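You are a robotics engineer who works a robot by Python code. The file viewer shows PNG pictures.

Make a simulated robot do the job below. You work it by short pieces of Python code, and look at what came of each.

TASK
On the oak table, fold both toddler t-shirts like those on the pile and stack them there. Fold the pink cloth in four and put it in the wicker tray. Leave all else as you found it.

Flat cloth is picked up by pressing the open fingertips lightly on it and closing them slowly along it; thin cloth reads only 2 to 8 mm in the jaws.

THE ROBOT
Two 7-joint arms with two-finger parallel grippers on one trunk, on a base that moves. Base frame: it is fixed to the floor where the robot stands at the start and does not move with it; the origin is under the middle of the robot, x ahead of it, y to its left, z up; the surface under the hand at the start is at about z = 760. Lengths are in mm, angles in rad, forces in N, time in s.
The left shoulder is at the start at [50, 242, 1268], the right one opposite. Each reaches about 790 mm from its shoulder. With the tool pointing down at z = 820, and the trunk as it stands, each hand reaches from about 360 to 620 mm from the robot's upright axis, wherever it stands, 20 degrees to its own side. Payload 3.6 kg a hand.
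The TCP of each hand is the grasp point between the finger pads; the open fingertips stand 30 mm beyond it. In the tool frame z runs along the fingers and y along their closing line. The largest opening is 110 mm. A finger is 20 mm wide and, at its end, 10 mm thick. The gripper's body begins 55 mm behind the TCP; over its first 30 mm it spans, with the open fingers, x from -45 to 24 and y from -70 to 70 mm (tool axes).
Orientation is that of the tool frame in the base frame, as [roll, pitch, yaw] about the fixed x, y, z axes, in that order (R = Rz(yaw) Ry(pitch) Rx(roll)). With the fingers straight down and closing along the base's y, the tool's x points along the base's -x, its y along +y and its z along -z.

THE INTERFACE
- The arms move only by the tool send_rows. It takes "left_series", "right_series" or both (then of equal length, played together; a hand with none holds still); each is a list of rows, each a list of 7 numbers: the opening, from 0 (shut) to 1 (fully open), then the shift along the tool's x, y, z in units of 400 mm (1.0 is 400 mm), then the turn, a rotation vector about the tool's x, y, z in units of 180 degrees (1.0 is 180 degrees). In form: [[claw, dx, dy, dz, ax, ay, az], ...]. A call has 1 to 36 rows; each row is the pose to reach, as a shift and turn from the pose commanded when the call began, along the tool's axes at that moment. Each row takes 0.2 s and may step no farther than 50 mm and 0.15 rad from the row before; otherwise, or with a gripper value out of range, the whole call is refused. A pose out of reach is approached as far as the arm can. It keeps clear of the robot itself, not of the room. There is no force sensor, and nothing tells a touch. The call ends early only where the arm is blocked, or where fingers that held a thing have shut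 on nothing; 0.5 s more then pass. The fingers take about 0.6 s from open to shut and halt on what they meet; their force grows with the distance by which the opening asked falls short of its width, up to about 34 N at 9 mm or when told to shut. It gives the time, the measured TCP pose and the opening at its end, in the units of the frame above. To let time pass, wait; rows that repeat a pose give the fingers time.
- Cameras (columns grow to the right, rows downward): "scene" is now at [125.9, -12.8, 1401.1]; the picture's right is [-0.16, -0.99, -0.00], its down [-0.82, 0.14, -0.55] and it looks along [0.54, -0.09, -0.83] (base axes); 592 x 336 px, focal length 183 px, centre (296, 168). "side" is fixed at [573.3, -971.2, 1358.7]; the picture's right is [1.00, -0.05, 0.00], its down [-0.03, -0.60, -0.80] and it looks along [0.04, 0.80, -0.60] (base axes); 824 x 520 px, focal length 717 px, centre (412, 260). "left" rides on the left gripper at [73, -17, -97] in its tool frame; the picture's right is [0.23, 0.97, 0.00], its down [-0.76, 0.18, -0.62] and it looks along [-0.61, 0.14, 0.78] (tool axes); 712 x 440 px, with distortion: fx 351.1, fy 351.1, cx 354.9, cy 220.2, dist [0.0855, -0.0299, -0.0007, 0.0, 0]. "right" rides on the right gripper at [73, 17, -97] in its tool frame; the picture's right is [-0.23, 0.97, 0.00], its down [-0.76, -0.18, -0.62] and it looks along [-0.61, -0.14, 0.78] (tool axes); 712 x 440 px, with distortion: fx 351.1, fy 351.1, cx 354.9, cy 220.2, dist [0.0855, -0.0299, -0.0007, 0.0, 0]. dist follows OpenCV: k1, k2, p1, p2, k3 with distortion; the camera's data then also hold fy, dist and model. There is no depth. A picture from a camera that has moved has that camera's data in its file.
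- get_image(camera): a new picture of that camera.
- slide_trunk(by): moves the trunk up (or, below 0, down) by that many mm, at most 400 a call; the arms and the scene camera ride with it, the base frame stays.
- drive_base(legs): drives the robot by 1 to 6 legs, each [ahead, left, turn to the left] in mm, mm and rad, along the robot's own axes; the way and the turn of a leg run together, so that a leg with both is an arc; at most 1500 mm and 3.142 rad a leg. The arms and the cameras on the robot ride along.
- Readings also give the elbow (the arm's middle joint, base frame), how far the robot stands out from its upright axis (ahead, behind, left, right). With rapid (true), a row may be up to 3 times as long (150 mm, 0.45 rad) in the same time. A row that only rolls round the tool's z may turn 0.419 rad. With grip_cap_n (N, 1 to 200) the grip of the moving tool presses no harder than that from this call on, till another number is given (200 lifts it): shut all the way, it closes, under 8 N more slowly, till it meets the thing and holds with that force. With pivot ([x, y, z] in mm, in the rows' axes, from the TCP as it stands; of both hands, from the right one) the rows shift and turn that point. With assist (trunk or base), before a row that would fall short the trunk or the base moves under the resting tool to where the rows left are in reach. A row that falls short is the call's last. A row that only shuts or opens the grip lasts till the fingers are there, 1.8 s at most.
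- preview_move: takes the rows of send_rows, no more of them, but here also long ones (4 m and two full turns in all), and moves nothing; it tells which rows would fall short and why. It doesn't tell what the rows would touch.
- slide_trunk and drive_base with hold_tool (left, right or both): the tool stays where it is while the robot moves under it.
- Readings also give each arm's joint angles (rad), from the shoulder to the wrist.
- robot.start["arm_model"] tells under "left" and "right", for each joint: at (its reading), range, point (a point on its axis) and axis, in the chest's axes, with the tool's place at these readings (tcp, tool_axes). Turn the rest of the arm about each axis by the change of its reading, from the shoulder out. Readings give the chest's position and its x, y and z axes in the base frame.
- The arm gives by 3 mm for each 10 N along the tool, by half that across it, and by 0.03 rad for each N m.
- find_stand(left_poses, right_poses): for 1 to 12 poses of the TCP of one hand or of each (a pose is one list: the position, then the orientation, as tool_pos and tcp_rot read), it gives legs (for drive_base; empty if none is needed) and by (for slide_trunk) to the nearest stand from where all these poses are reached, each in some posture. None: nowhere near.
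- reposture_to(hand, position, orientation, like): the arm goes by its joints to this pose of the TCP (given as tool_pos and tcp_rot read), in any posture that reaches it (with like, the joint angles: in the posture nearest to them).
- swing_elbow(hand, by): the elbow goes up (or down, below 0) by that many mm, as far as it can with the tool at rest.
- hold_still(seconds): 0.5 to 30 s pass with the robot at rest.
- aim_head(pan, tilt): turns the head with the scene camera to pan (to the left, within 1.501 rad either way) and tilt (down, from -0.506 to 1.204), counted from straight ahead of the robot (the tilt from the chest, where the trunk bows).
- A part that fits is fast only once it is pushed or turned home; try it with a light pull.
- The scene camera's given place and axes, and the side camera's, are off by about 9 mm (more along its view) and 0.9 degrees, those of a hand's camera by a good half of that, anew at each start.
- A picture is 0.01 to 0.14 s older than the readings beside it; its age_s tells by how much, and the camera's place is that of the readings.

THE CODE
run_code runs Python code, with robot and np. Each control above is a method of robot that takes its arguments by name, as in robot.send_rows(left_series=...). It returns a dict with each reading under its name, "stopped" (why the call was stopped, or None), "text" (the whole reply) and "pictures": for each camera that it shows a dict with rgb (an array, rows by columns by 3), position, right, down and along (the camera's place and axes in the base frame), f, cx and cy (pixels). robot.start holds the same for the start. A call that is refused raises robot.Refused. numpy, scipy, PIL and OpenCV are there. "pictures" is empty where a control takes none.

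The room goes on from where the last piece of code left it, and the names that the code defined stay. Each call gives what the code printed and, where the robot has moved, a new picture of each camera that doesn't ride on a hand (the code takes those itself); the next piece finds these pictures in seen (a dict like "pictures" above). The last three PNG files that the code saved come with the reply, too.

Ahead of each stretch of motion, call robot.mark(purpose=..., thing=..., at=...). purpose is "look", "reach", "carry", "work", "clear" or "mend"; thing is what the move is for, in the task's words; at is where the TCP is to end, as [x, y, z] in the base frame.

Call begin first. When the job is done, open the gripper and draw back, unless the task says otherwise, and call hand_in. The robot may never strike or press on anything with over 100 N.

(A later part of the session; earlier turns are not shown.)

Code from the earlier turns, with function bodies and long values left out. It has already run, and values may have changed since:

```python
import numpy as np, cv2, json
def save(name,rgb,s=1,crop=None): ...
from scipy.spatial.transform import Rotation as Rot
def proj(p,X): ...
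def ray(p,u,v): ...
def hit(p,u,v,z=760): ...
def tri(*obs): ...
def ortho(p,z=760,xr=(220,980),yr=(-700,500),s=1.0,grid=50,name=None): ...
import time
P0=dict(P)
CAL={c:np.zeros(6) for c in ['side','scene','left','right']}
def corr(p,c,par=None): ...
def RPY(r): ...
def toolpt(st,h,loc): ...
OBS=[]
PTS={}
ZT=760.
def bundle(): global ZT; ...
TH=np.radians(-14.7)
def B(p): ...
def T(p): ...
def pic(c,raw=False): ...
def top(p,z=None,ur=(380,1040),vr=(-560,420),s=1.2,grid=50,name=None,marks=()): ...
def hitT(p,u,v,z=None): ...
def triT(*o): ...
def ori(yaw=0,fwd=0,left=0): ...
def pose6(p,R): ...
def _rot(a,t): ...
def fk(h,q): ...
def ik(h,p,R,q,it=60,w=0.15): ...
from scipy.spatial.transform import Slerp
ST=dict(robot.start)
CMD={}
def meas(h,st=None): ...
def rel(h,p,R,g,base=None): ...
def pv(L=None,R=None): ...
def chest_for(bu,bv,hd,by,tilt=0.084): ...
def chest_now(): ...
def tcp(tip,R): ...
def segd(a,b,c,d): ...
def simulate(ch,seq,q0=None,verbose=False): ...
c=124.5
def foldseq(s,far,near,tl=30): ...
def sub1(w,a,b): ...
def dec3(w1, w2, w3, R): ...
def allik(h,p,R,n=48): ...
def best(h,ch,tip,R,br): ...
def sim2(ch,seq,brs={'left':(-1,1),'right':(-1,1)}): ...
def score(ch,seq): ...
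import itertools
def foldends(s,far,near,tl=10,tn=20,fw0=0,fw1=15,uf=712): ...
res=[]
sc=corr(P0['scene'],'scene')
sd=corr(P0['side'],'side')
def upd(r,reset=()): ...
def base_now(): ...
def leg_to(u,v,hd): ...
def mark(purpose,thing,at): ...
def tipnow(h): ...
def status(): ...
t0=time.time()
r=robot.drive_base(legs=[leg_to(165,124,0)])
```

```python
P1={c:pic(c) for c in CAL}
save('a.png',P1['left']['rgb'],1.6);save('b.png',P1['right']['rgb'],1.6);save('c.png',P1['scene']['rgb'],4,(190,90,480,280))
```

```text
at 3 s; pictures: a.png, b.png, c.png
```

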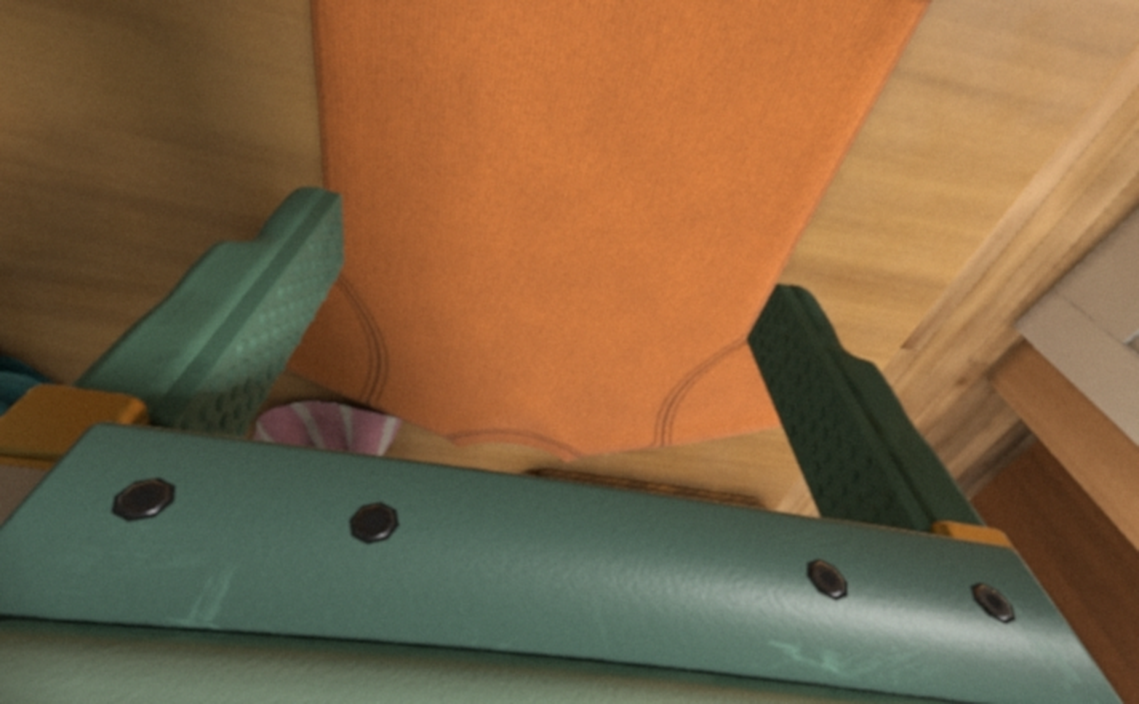

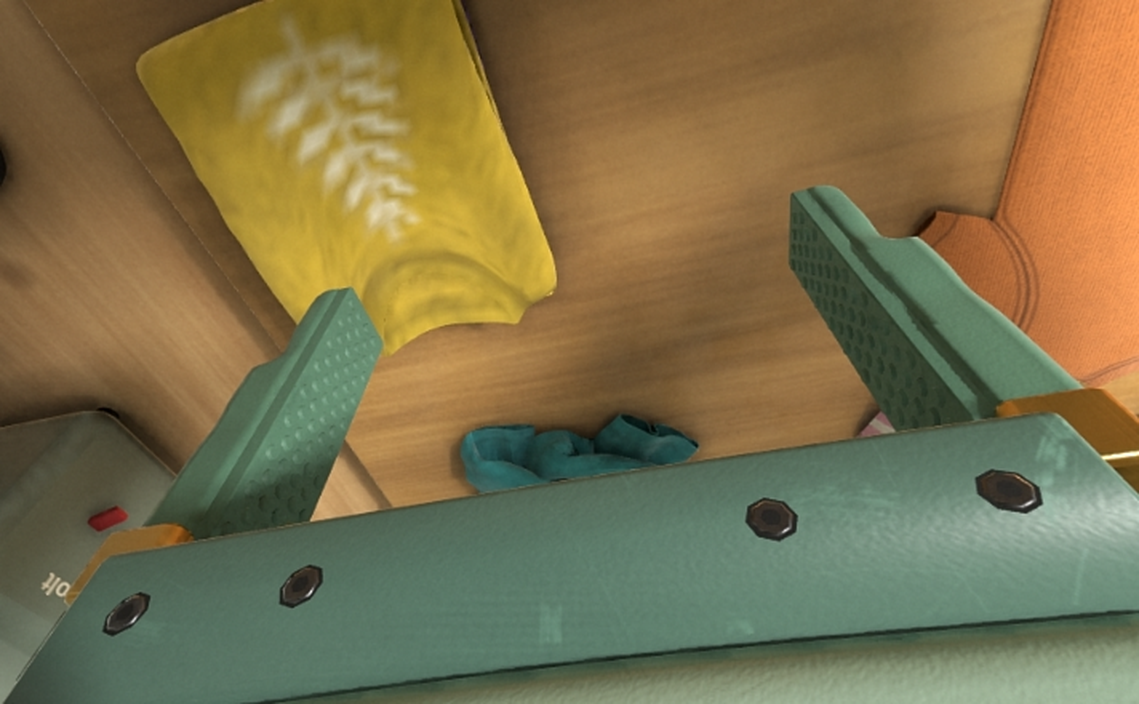

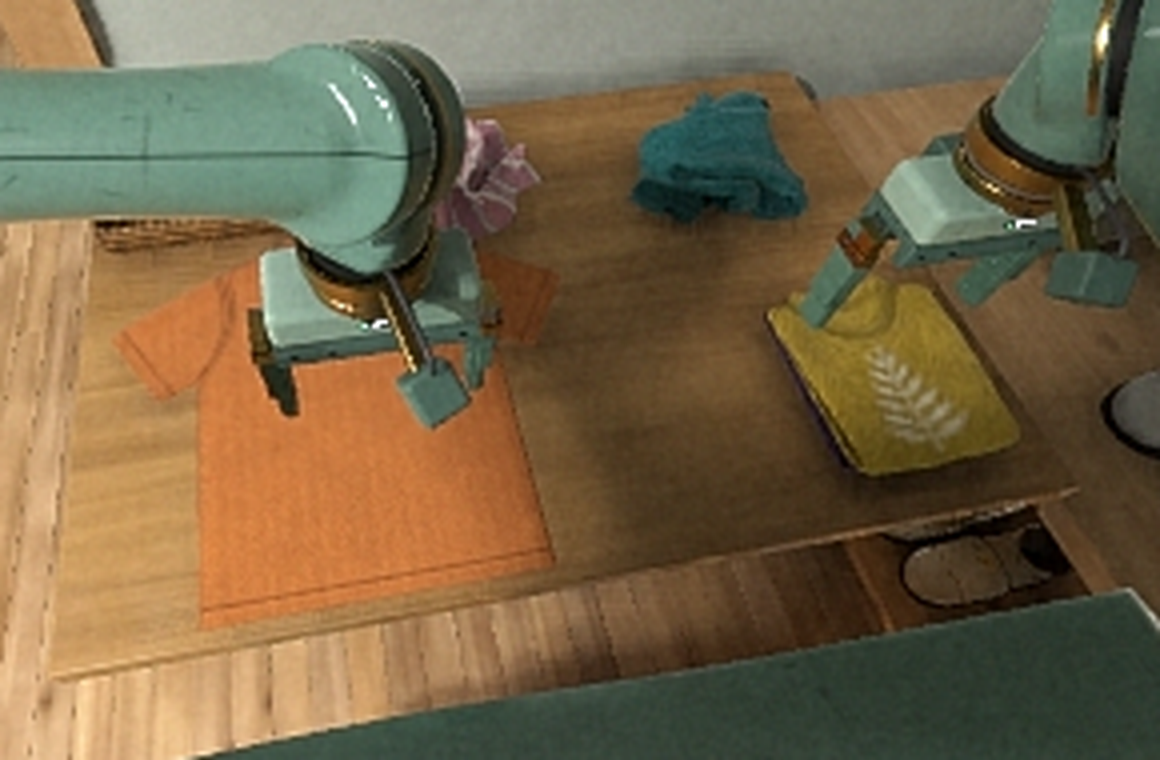

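```python
def addobs(name,lst,kind='table',e=3):
    X,err=tri(*[(p,u,v) for p,u,v in lst]) if len(lst)>1 else (PTS[name][0],0)
    if name not in PTS: PTS[name]=(X,kind,e)
    for p,u,v in lst: OBS.append((p['raw'],p['cam'],name,u,v,1.2))
sc=P1['scene'];sd=P1['side'];l=P1['left'];rr=P1['right']
f=lambda x,y:(190+x/4,90+y/4)
addobs('hemR',[(sc,*f(555,564))]);addobs('hemL',[(sc,*f(201,629))]);addobs('slvRtop',[(sc,*f(556,274))])
addobs('slvRlow',[(rr,936/1.6,210/1.6)]);addobs('pileFR',[(rr,137/1.6,62/1.6)]);addobs('pileNeckL',[(rr,518/1.6,323/1.6)]);addobs('pileBL',[(rr,554/1.6,291/1.6)])
addobs('slvLtop',[(sc,*f(114,342)),(sd,500,140.3)]);addobs('slvLlow',[(sc,*f(162,401)),(sd,450.5,147.5)])
addobs('neckL',[(l,565/1.6,461/1.6),(sd,553,204)]);addobs('pitR',[(rr,994/1.6,218/1.6),(sd,422,265.8)])
for k,h,loc,u,v in [('f5','right',(0,-65,30),205.5,267),('f6','right',(0,55,30),256.5,197),('f7','left',(0,-65,30),321.3,96),('f8','left',(0,55,30),347.7,62)]:
    print(k,proj(sd,toolpt(ST,h,loc)).round(1))
XX=bundle()
for k,v in XX.items(): print(k,T(v).round(1))
save('a.png',sd['rgb'],5,(170,30,380,290))
b,d,n=best('right',chest_now(),(700,-110,975),ori(),-1); print(b,d,n)
```

```text
f5 [204.3 267.6]
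f6 [254.6 198.1]
f7 [322.2  95.4]
f8 [347.7  61.1]
side [ 4.2 -1.2 -0.7] [-0.41  0.16  0.2 ]
scene [ 0.3  0.7 -3.1] [-0.09 -0.35  0.23]
left [ 0.3 -0.7 -1.7] [-0.05 -0.06  0.19]
right [-1.   1.4 -1.5] [-0.26 -0.04  0.27]
zt 757.4294165872545 cost 16.18538681399762
hemR [429.9 -25.6 760.8]
hemL [427.7 271.2 760.8]
slvRlow [644.7 -60.9 760.8]
slvRtop [ 727.  -111.7  760. ]
tabFL [417.  391.9 756.8]
pileFL [ 451.7 -303.3  789.2]
pileFR [ 460.  -459.1  786.2]
pileNeckL [ 645.7 -327.5  787.5]
pileBL [ 624.1 -296.3  790.3]
f1 [ 457.3 -339.9  962.7]
f2 [ 427.2 -223.7  963.1]
f3 [357.8  10.9 968.5]
f4 [327.7 127.2 968. ]
slvLtop [724.1 361.7 760.5]
slvLlow [643.3 313.2 761.2]
neckL [826.3 173.2 759.3]
pitR [659.1 -26.4 760.6]
(np.float64(0.891521456236001), array([ 1.39516665,  0.63694189, -1.39154072,  1.41053949,  1.97081854, -1.89615445,  1.35983463]), array([ 470.115155  , -285.70491585, 1204.12012135]), array([ 699.98626799, -110.02449699, 1194.9834002 ])) 494.86185748428716 15
at 3 s; pictures: a.png
```

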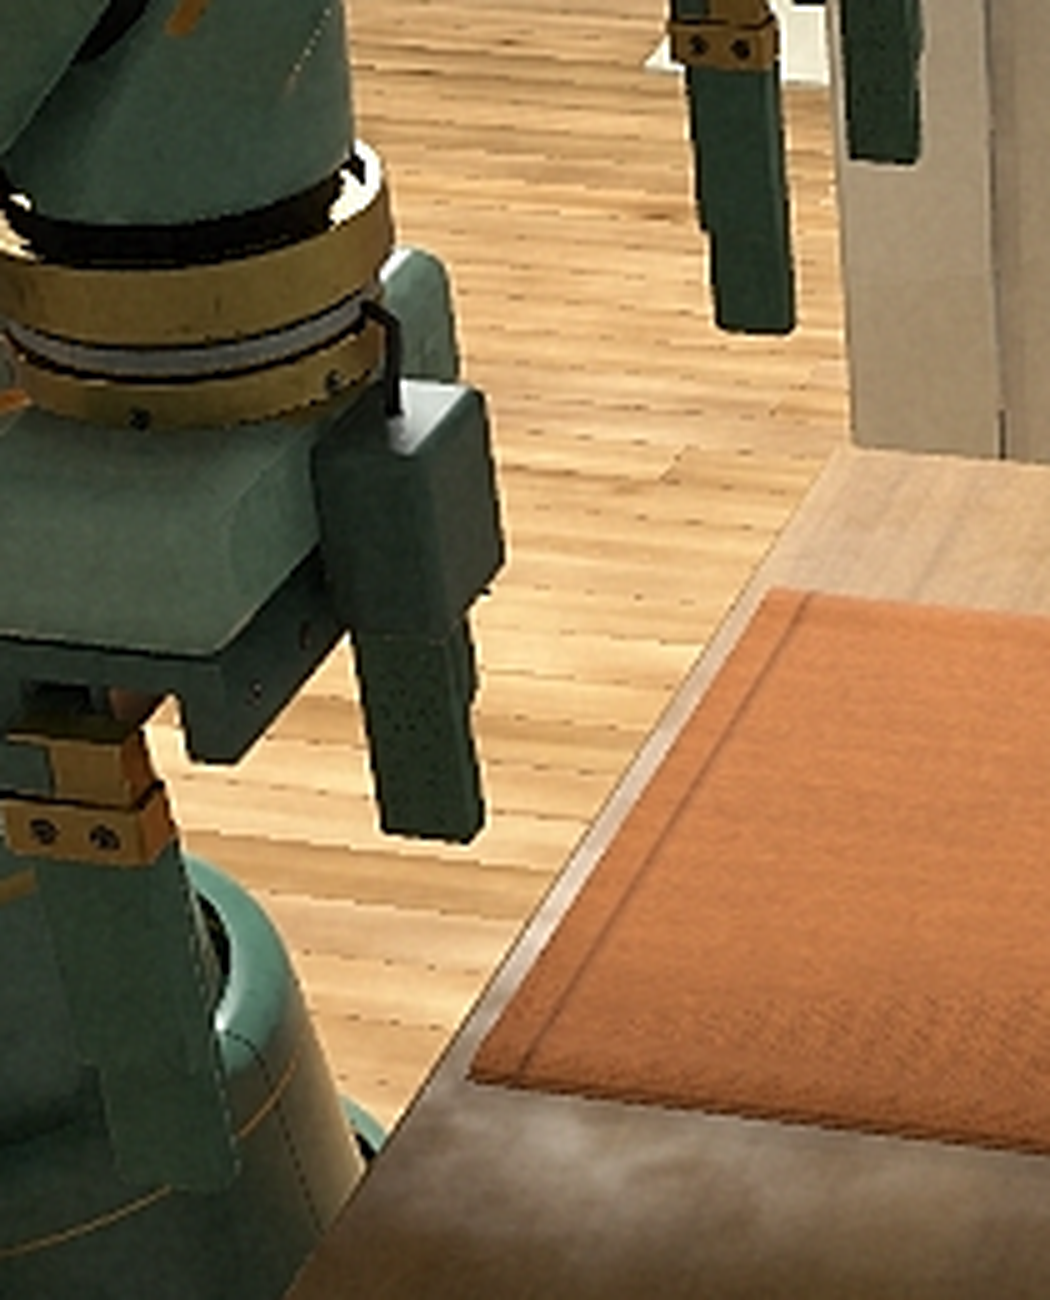

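```python
mark('reach','orange t-shirt, right sleeve',(712,-98,788))
ps=pose6(tcp((700,-110,985),ori()),ori())
r=robot.reposture_to(hand='right',position=ps[:3],orientation=ps[3:],like=[1.4,0.64,-1.39,1.41,1.97,-1.9,1.36]); upd(r,('right',)); status()
P2={c:pic(c) for c in ('right','scene')}
if not r['stopped']:
    r=robot.slide_trunk(by=-150); upd(r,('left','right')); status()
P3={c:pic(c) for c in CAL}
save('a.png',P2['right']['rgb'],1.6);save('b.png',P3['right']['rgb'],1.6);save('c.png',P3['left']['rgb'],1.6)
```

```text
t 8.9 base [164.2 121.7  -0.1] chest [ 193.  120. 1268.] tilt 0.085 trunk [-383.0, 380.0]
 left: tip [512.3 104.3 968.9] off [ 0.5  0.2 -0.2] ang 0.0 w 110.0 q [ 1.44  0.2  -1.61  1.88  1.95 -1.89  2.29] el [ 518.  393. 1201.]
 right: tip [ 700.1 -109.7  984.9] off [0. 0. 0.] ang 0.0 w 110.0 q [ 1.43  0.65 -1.41  1.43  2.   -1.91  1.37] el [ 471. -288. 1211.]
t 11.3 base [164.1 121.6  -0.1] chest [ 239.  120. 1121.] tilt 0.212 trunk [-233.0, 530.0]
 left: tip [511.5 104.3 819.4] off [0. 0. 0.] ang 0.0 w 110.0 q [ 1.93  0.1  -1.96  2.02  1.93 -1.39  2.3 ] el [ 571.  365. 1152.]
 right: tip [ 699.6 -110.   836. ] off [0. 0. 0.] ang 0.0 w 110.0 q [ 1.59  0.76 -1.49  1.67  2.01 -1.85  1.48] el [ 498. -317. 1073.]
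at 11 s; pictures: scene, side, a.png, b.png, c.png
```

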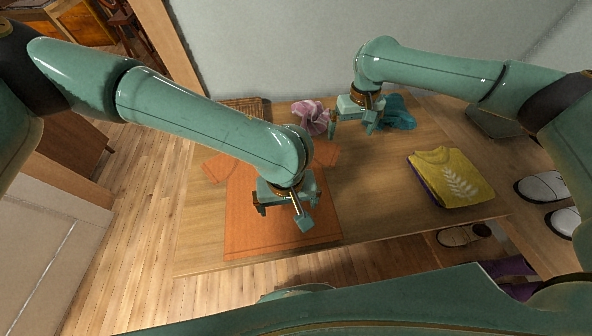

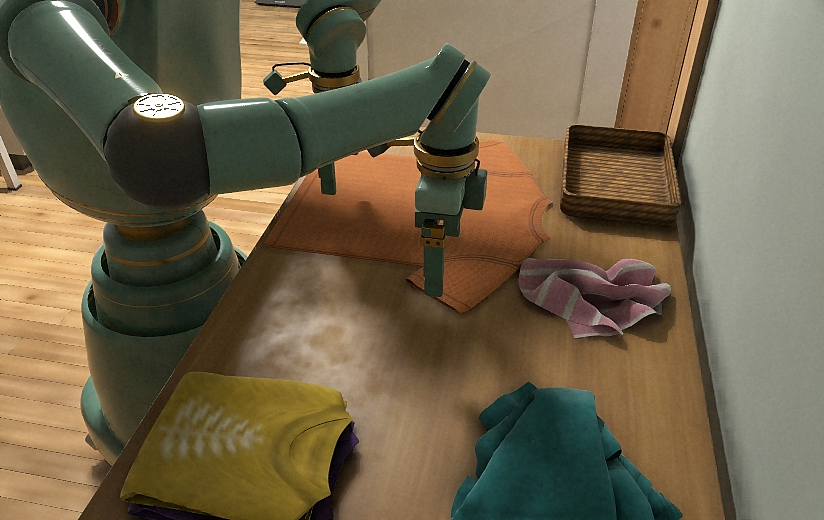

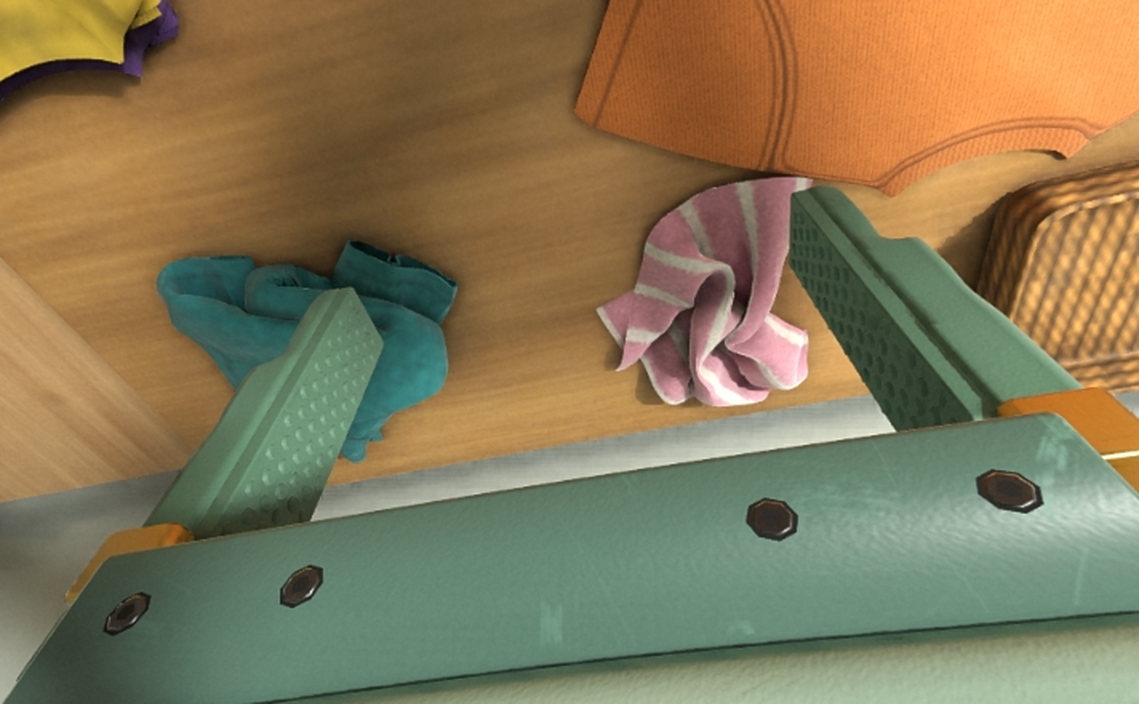

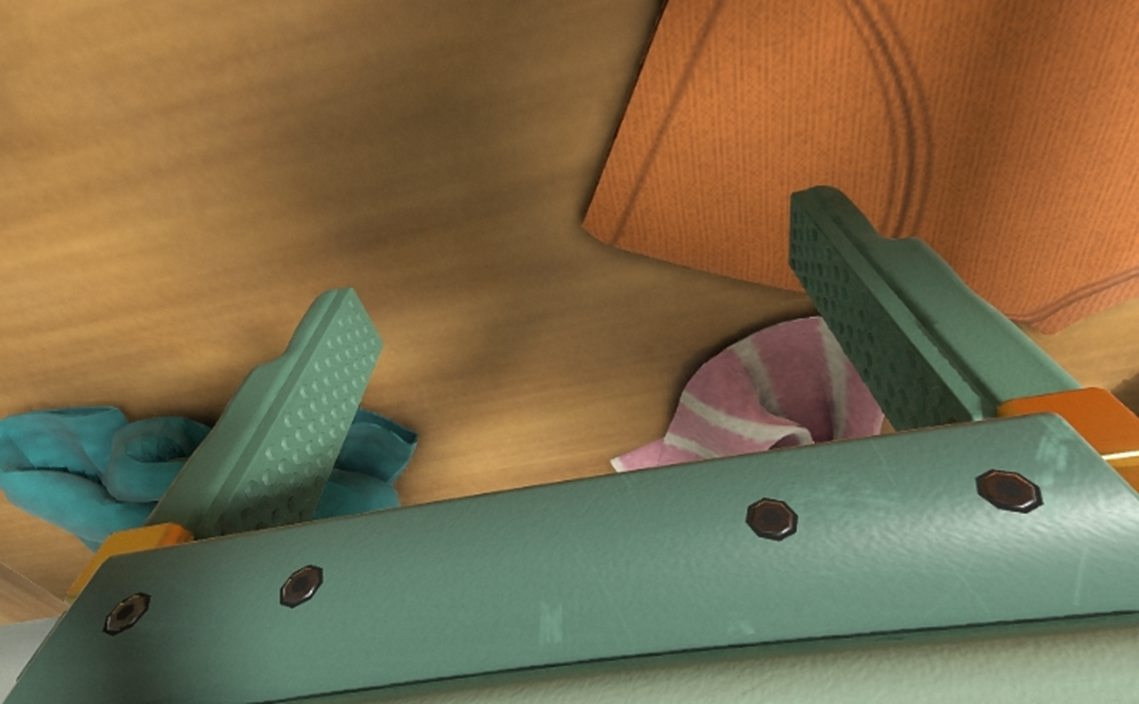

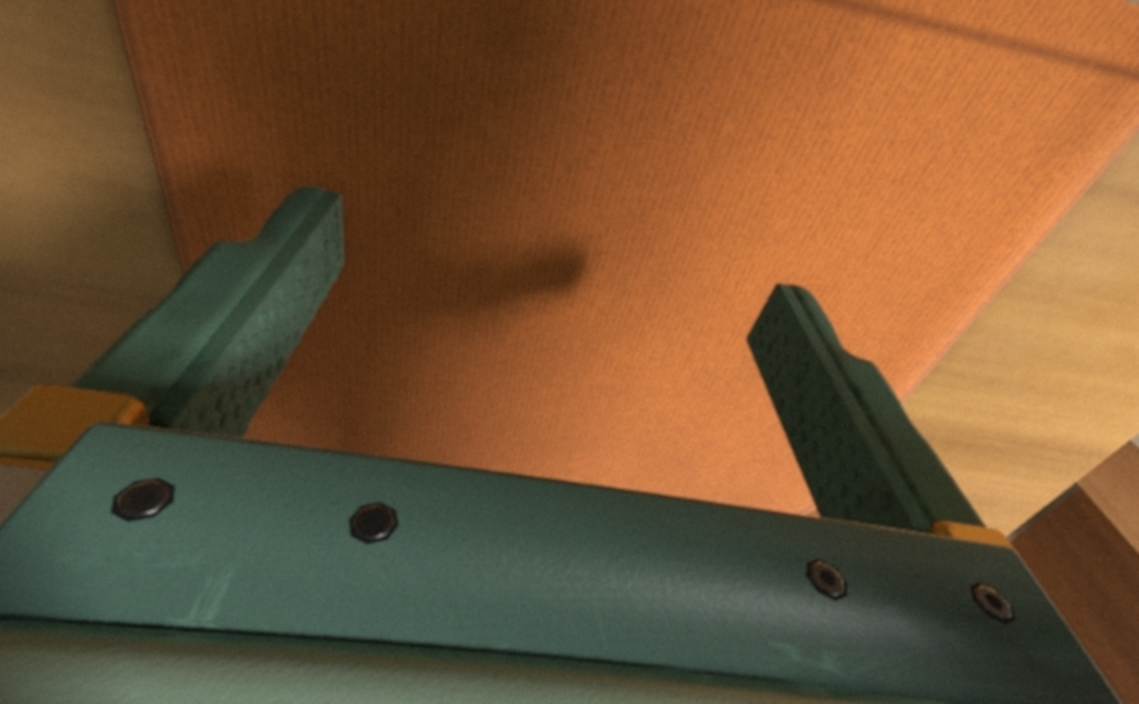

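```python
from scipy.interpolate import PchipInterpolator
def cur(h):
    p,R,g=CMD[h]; return (p+30*R[:,2],R,g*110)
def W(tip,R,w): return (np.array(tip,float),R,float(w))
def dense(wps,m=300):
    """smooth curve through (tip,R,width) waypoints, by cost parameter"""
    c=[0]
    for a,b in zip(wps,wps[1:]):
        c.append(c[-1]+max(np.linalg.norm(tcp(b[0],b[1])-tcp(a[0],a[1]))/50,Rot.from_matrix(b[1]@a[1].T).magnitude()/0.15,abs(b[2]-a[2])/40,1e-3))
    c=np.array(c);t=np.linspace(0,c[-1],m)
    P_=PchipInterpolator(c,np.array([w[0] for w in wps]))(t); G=PchipInterpolator(c,[w[2] for w in wps])(t)
    Rs=Slerp(c,Rot.from_matrix(np.array([w[1] for w in wps])))(t)
    Rm=Rs.as_matrix(); C=P_-30*Rm[:,:,2]
    step=np.maximum.reduce([np.linalg.norm(np.diff(C,axis=0),axis=1)/50,(Rs[1:]*Rs[:-1].inv()).magnitude()/0.15,np.abs(np.diff(G))/40,np.full(m-1,1e-6)])
    return P_,Rs,G,np.r_[0,np.cumsum(step)]
def ease(n,e0=1,e1=1):
    v=np.ones(n)
    if n>=3:
        if e0: v[0]=.55
        if e1: v[-1]=.4
        if e1 and n>=5: v[-2]=.75
    return np.cumsum(v)/v.sum()
def plan(L=None,R=None,speed=0.9,n=None,start=None,e0=1,e1=1):
    D={h:dense([(start or {}).get(h) or cur(h)]+w) for h,w in(('left',L),('right',R)) if w}
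    tot=max(d[3][-1] for d in D.values())
    if n is None:
        n=1
        while tot*np.diff(np.r_[0,ease(n,e0,e1)]).max()>speed: n+=1
    out={}
    for h,(P_,Rs,G,s) in D.items():
        si=ease(n,e0,e1)*s[-1]; si[-1]=s[-1]; si=np.clip(si,0,s[-1])
        Pi=np.stack([np.interp(si,s,P_[:,k]) for k in range(3)],1);Ri=Slerp(s,Rs)(si).as_matrix();Gi=np.interp(si,s,G)
        out[h]=[(Pi[i],Ri[i],Gi[i]) for i in range(n)]
    return out
def cat(*pl):
    hs=set().union(*[p.keys() for p in pl]);out={h:[] for h in hs}
    for p in pl:
        n=len(next(iter(p.values())))
        for h in hs: out[h]+=p[h] if h in p else [out[h][-1] if out[h] else cur(h)]*n
    return out
def last(pl): return {h:v[-1] for h,v in pl.items()}
def series(pl,a=0,b=None): return {h+'_series':[rel(h,tcp(t,R),R,w/110) for t,R,w in v[a:b]] for h,v in pl.items()}
def check(pl):
    n=len(next(iter(pl.values())))
    if n>36:
        idx=np.unique(np.linspace(0,n-1,36).round().astype(int)); pl={h:[v[i] for i in idx] for h,v in pl.items()}
    t=robot.preview_move(**series(pl))['text']; print(f'[{n} rows]',t); return 'short' not in t
def run(pl,**kw):
    n=len(next(iter(pl.values())));k=int(np.ceil(n/36));cuts=np.linspace(0,n,k+1).round().astype(int)
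    for a,b in zip(cuts,cuts[1:]):
        r=robot.send_rows(**series(pl,a,b),**kw); upd(r)
        for h,v in pl.items():
            t,R,w=v[b-1]; CMD[h]=[tcp(t,R),R,w/110]
        if r['stopped'] or 'short' in r['text']:
            print(r['text']); 
            for h in pl: p,R=meas(h); CMD[h][0]=p;CMD[h][1]=R
            return False
    return True
def closing(start,shift,n=5,wend=0):
    """shut slowly while the tip shifts by shift (dict hand->vector)"""
    out={}
    for h,(t,R,w) in start.items():
        ws=list(np.linspace(w,8,n+1)[1:])+[wend]
        out[h]=[(t+np.array(shift[h],float)*min(1,(i+1)/n),R,ws[i]) for i in range(n+1)]
    return out
c=124; MIR=84.5; Z0=ZT-1.5
def sidefold(s,far,near,gf,gn,zf=14,zn=12,tf=15,tn=40,fw=10,n=12,mir=None,c_=None):
    vf=(c if c_ is None else c_)+s*(MIR if mir is None else mir); out={far:[],near:[]}
    for t in ease(n):
        a=np.pi*t
        for h,g,ze,tl,f,k in((far,gf,zf,tf,fw,0.72),(near,gn,zn,tn,0,0.85)):
            r=g[1]-vf
            out[h].append((np.array([g[0],vf+r*np.cos(a),g[2]+(ZT+ze-g[2])*t+abs(r)*k*np.sin(a)]),ori(0,f*t,s*tl*t),0.))
    return out
ap=plan(L=[W((455,0,795),ori(),36),W((442,-14,775),ori(),30),W((442,-14,Z0),ori(),30)],R=[W((715,-94,780),ori(),40),W((715,-94,Z0),ori(),40)],speed=0.6)
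cl=closing(last(ap),{'left':(0,11,0),'right':(0,16,0)})
fo=sidefold(-1,'right','left',cl['right'][-1][0],cl['left'][-1][0])
check(cat(ap,cl,fo))
```

```text
[25 rows] left hand would fall short: row 17, 18, 19, 20, 21, 22, 23, 24, 25 (row 17: the arm would meet the robot's body; short by 13.0 mm and 0.07 rad; the last pose is in reach with the trunk moved by 50.0 mm; with assist the robot looks for a place from which the rows are in reach)
at 11 s; pictures: scene, side
```

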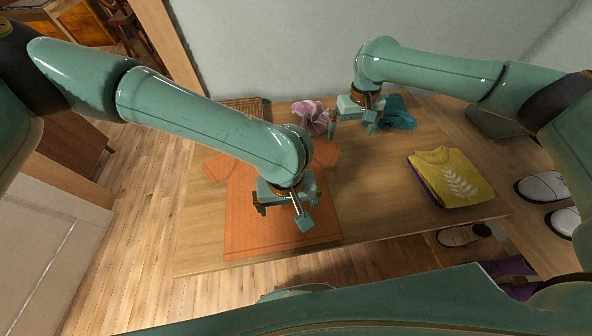

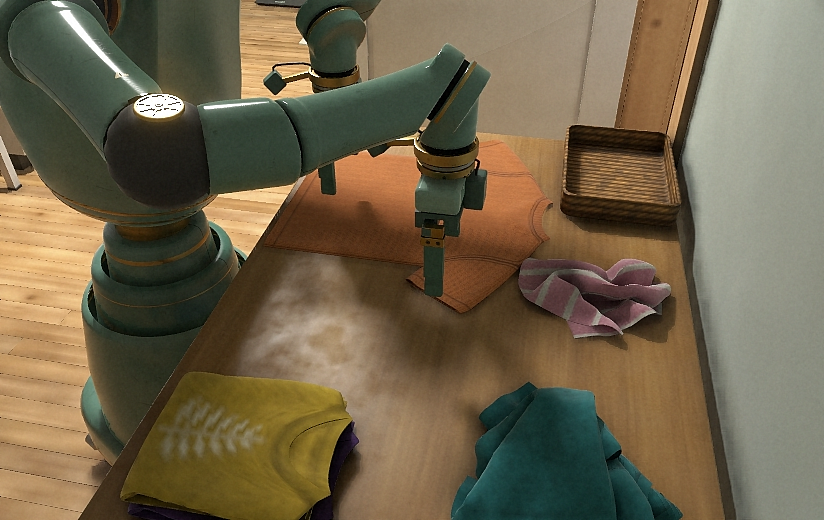

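```python
def sidefold(s,far,near,gf,gn,zf=14,zn=12,tf=15,tn=40,fw=10,fn=0,n=12,mir=None,c_=None):
    vf=(c if c_ is None else c_)+s*(MIR if mir is None else mir); out={far:[],near:[]}
    for t in ease(n):
        a=np.pi*t
        for h,g,ze,tl,f,k in((far,gf,zf,tf,fw*t,0.72),(near,gn,zn,tn,fn*min(1,2.2*t),0.85)):
            r=g[1]-vf
            out[h].append((np.array([g[0],vf+r*np.cos(a),g[2]+(ZT+ze-g[2])*t+abs(r)*k*np.sin(a)]),ori(0,f,s*tl*t),0.))
    return out
for un,fn in((442,-8),(442,-14),(450,0),(450,-8),(460,0)):
    ap=plan(L=[W((un+13,0,795),ori(),36),W((un,-14,775),ori(),30),W((un,-14,Z0),ori(),30)],R=[W((715,-94,780),ori(),40),W((715,-94,Z0),ori(),40)],speed=0.6)
    cl=closing(last(ap),{'left':(0,11,0),'right':(0,16,0)})
    fo=sidefold(-1,'right','left',cl['right'][-1][0],cl['left'][-1][0],fn=fn)
    print(un,fn,end=' ');check(cat(ap,cl,fo))
```

```text
442 -8 [25 rows] left hand would fall short: row 18, 19, 20, 21, 22, 23, 24, 25 (row 18: the arm would meet the robot's body; short by 16.0 mm and 0.087 rad; another posture of the arm reaches the last pose; with assist the robot looks for a place from which the rows are in reach)
442 -14 [25 rows] every row is in reach
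450 0 [25 rows] left hand would fall short: row 17, 18, 19, 20, 21, 22, 23, 24, 25 (row 17: the arm would meet the robot's body; short by 5.0 mm and 0.017 rad; another posture of the arm reaches the last pose; with assist the robot looks for a place from which the rows are in reach)
450 -8 [25 rows] left hand would fall short: row 19, 20, 21, 22, 23, 24, 25 (row 19: the arm would meet the robot's body; short by 10.0 mm and 0.052 rad; another posture of the arm reaches the last pose; with assist the robot looks for a place from which the rows are in reach)
460 0 [25 rows] left hand would fall short: row 18, 19, 20, 21, 22, 23, 24, 25 (row 18: the arm would meet the robot's body; short by 6.0 mm and 0.035 rad; another posture of the arm reaches the last pose; with assist the robot looks for a place from which the rows are in reach)
at 11 s; pictures: scene, side
```

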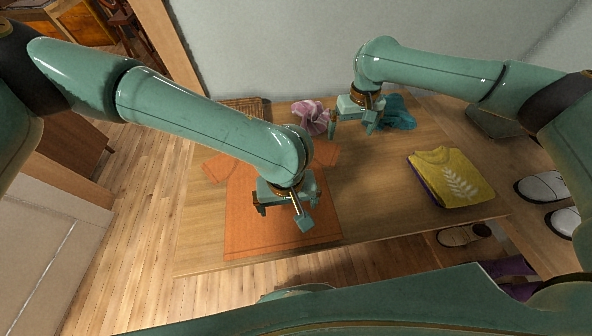

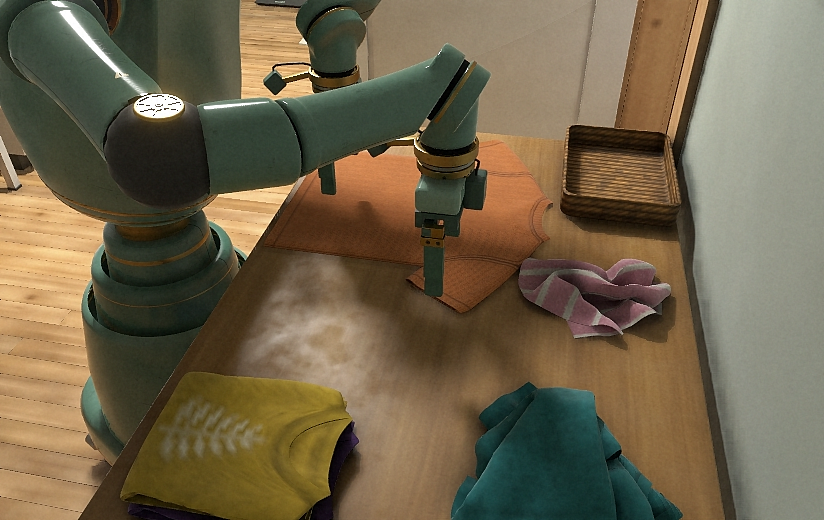

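```python
un=446
ap=plan(L=[W((un+13,0,795),ori(),36),W((un,-14,775),ori(),30),W((un,-14,Z0),ori(),30)],R=[W((715,-94,780),ori(),40),W((715,-94,Z0),ori(),40)],speed=0.5)
mark('reach','orange t-shirt, right hem corner and sleeve',(715,-94,Z0+30))
t0=time.time();run(ap);status();print(time.time()-t0)
def shots(*cs,s=1.6):
    global PP
    PP={c:pic(c) for c in CAL}
    for c,nm in zip(cs,'abc'):
        if c=='top': top(PP['side'],name=nm+'.png')
        elif c=='topscene': top(PP['scene'],name=nm+'.png')
        elif c=='scene': save(nm+'.png',PP[c]['rgb'],3,(130,40,520,300))
        else: save(nm+'.png',PP[c]['rgb'],s)
shots('left','right')
```

```text
t 13.7 base [164.2 121.7  -0.1] chest [ 239.  121. 1120.] tilt 0.213 trunk [-233.0, 530.0]
 left: tip [446.8 -14.  762.5] off [ 0.8 -0.3  6.6] ang 0.7 w 30.4 q [ 1.73 -0.33 -1.97  1.69  1.89 -1.44  2.46] el [ 545.  234. 1090.]
 right: tip [715.8 -93.1 758.6] off [0.8 0.8 2.7] ang 0.2 w 39.0 q [ 1.44  0.65 -1.49  1.5   1.83 -1.7   1.37] el [ 508. -289. 1029.]
7.078295469284058
at 14 s; pictures: scene, side, a.png, b.png
```

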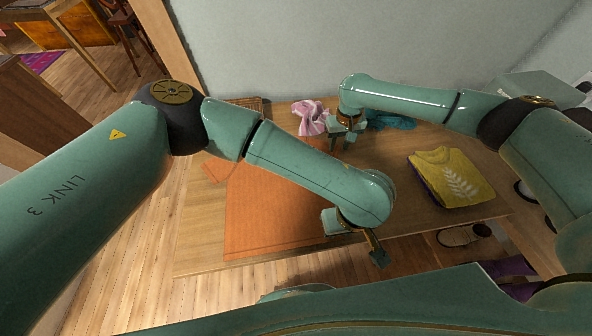

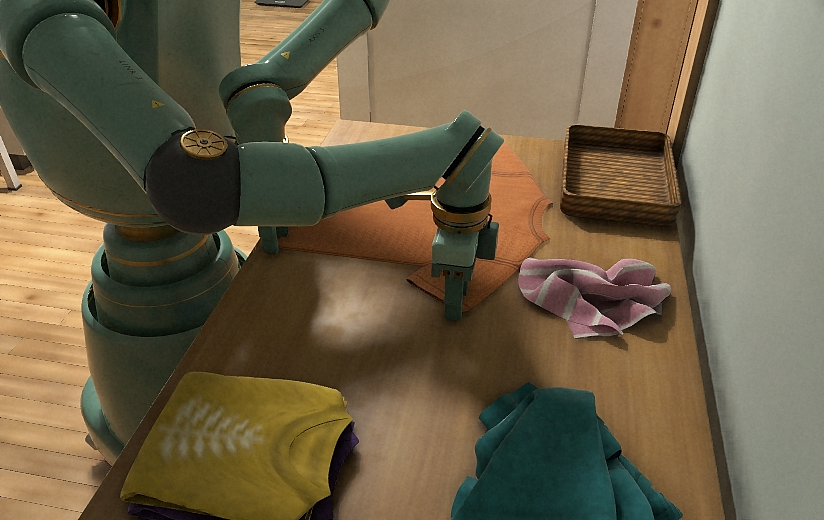

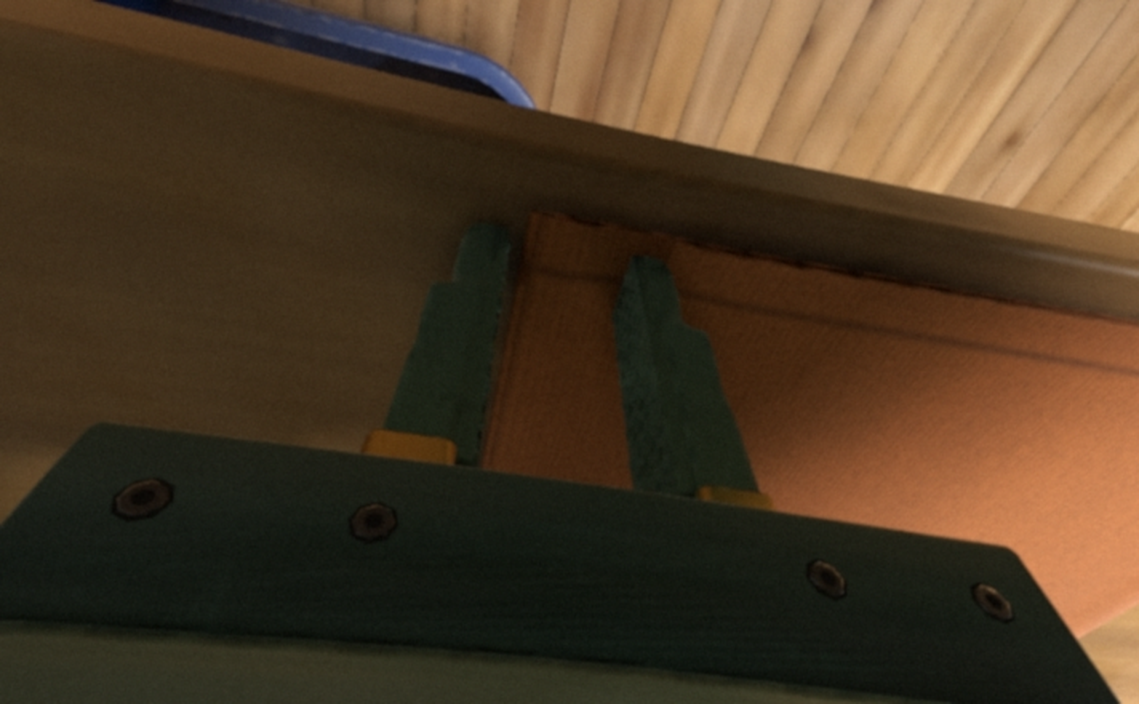

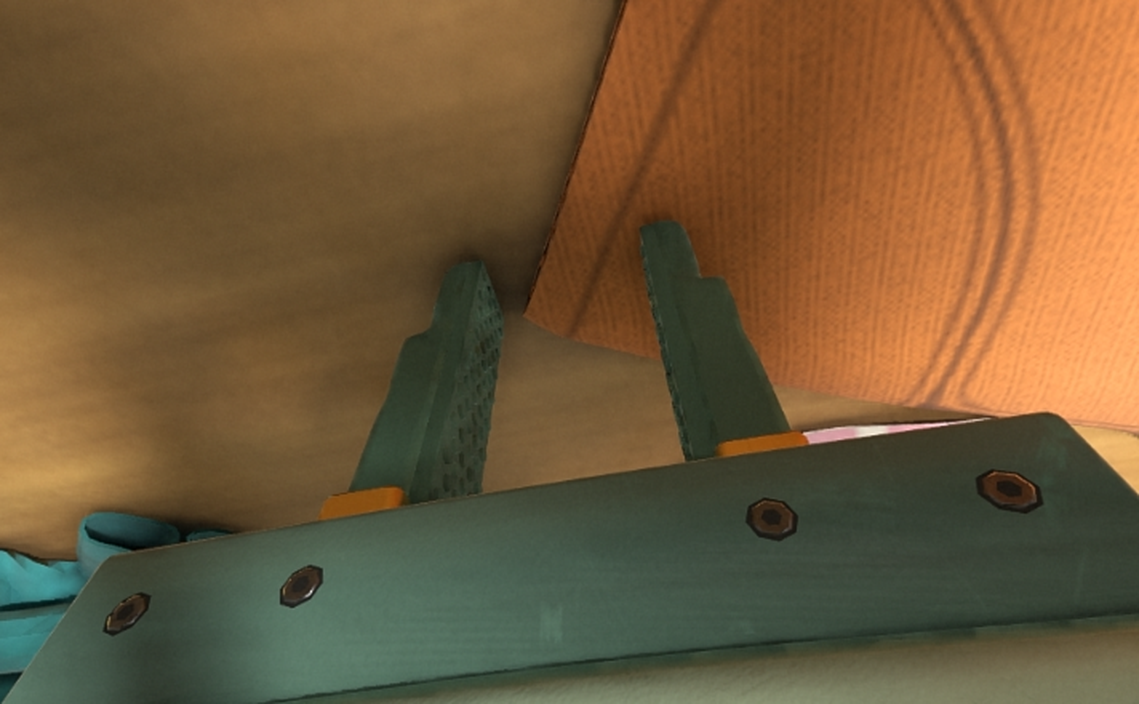

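```python
ZC={'left':762.3,'right':758.5}
st={'left':W((un,-14,761.2),ori(),30),'right':W((715,-94,757.3),ori(),40)}
cl=cat({h:[w] for h,w in st.items()},closing(st,{'left':(0,10,0),'right':(0,15,0)}))
t0=time.time();run(cl);status();print(time.time()-t0)
shots('left','right')
```

```text
t 16.1 base [164.2 121.7  -0.1] chest [ 239.  120. 1120.] tilt 0.214 trunk [-233.0, 530.0]
 left: tip [446.4  -4.4 763.3] off [ 0.4 -0.4  2.1] ang 0.1 w 3.4 q [ 1.74 -0.3  -1.97  1.74  1.86 -1.42  2.48] el [ 549.  244. 1091.]
 right: tip [715.5 -78.5 758.9] off [0.5 0.5 1.6] ang 0.2 w 3.2 q [ 1.45  0.62 -1.5   1.49  1.83 -1.71  1.4 ] el [ 514. -280. 1028.]
29.686756372451782
at 16 s; pictures: scene, side, a.png, b.png
```

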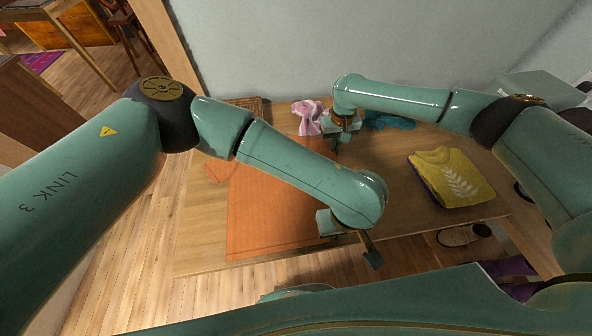

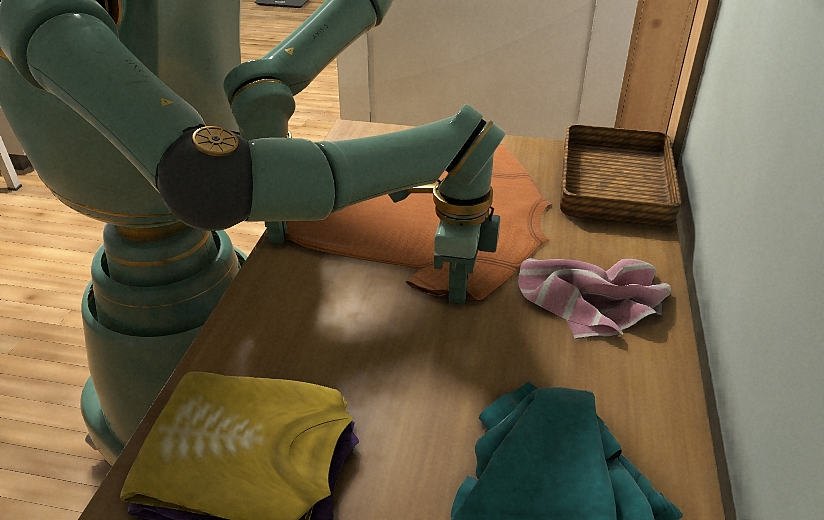

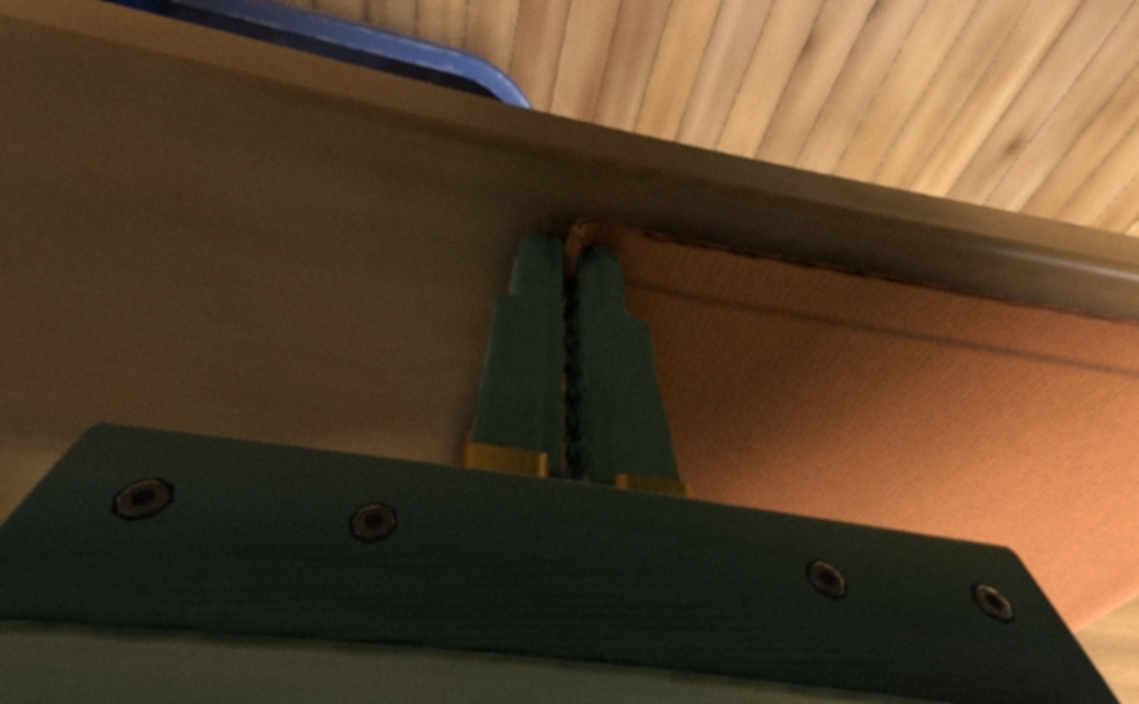

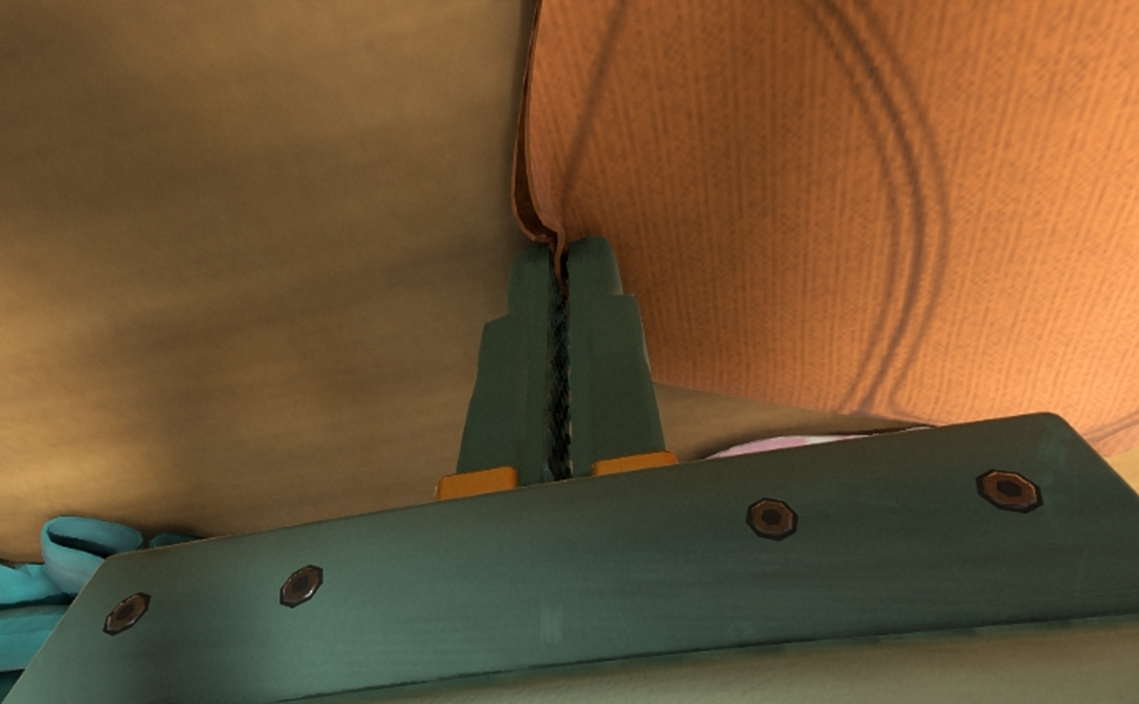

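```python
fo=sidefold(-1,'right','left',cur('right')[0],cur('left')[0],fn=-14,zn=17,zf=14,n=13,c_=122)
if check(fo):
    mark('work','orange t-shirt, right side',tcp(*fo['right'][-1][:2]))
    t0=time.time();run(fo);status();print(time.time()-t0)
    shots('left','right','top')
```

```text
[13 rows] every row is in reach
t 19.3 base [164.2 121.7  -0.1] chest [ 240.  120. 1120.] tilt 0.214 trunk [-233.0, 530.0]
 left: tip [447.3  80.2 774.5] off [1.3 1.2 0.1] ang 0.2 w 3.2 q [ 1.34  0.57 -1.78  2.19  1.43 -0.84  1.82] el [509. 504. 990.]
 right: tip [715.6 154.7 770.8] off [ 0.5  0.6 -0.7] ang 0.2 w 3.0 q [ 1.57 -0.17 -1.74  1.02  1.79 -1.87  1.84] el [ 553.  -42. 1047.]
44.58903241157532
at 19 s; pictures: scene, side, a.png, b.png, c.png
```

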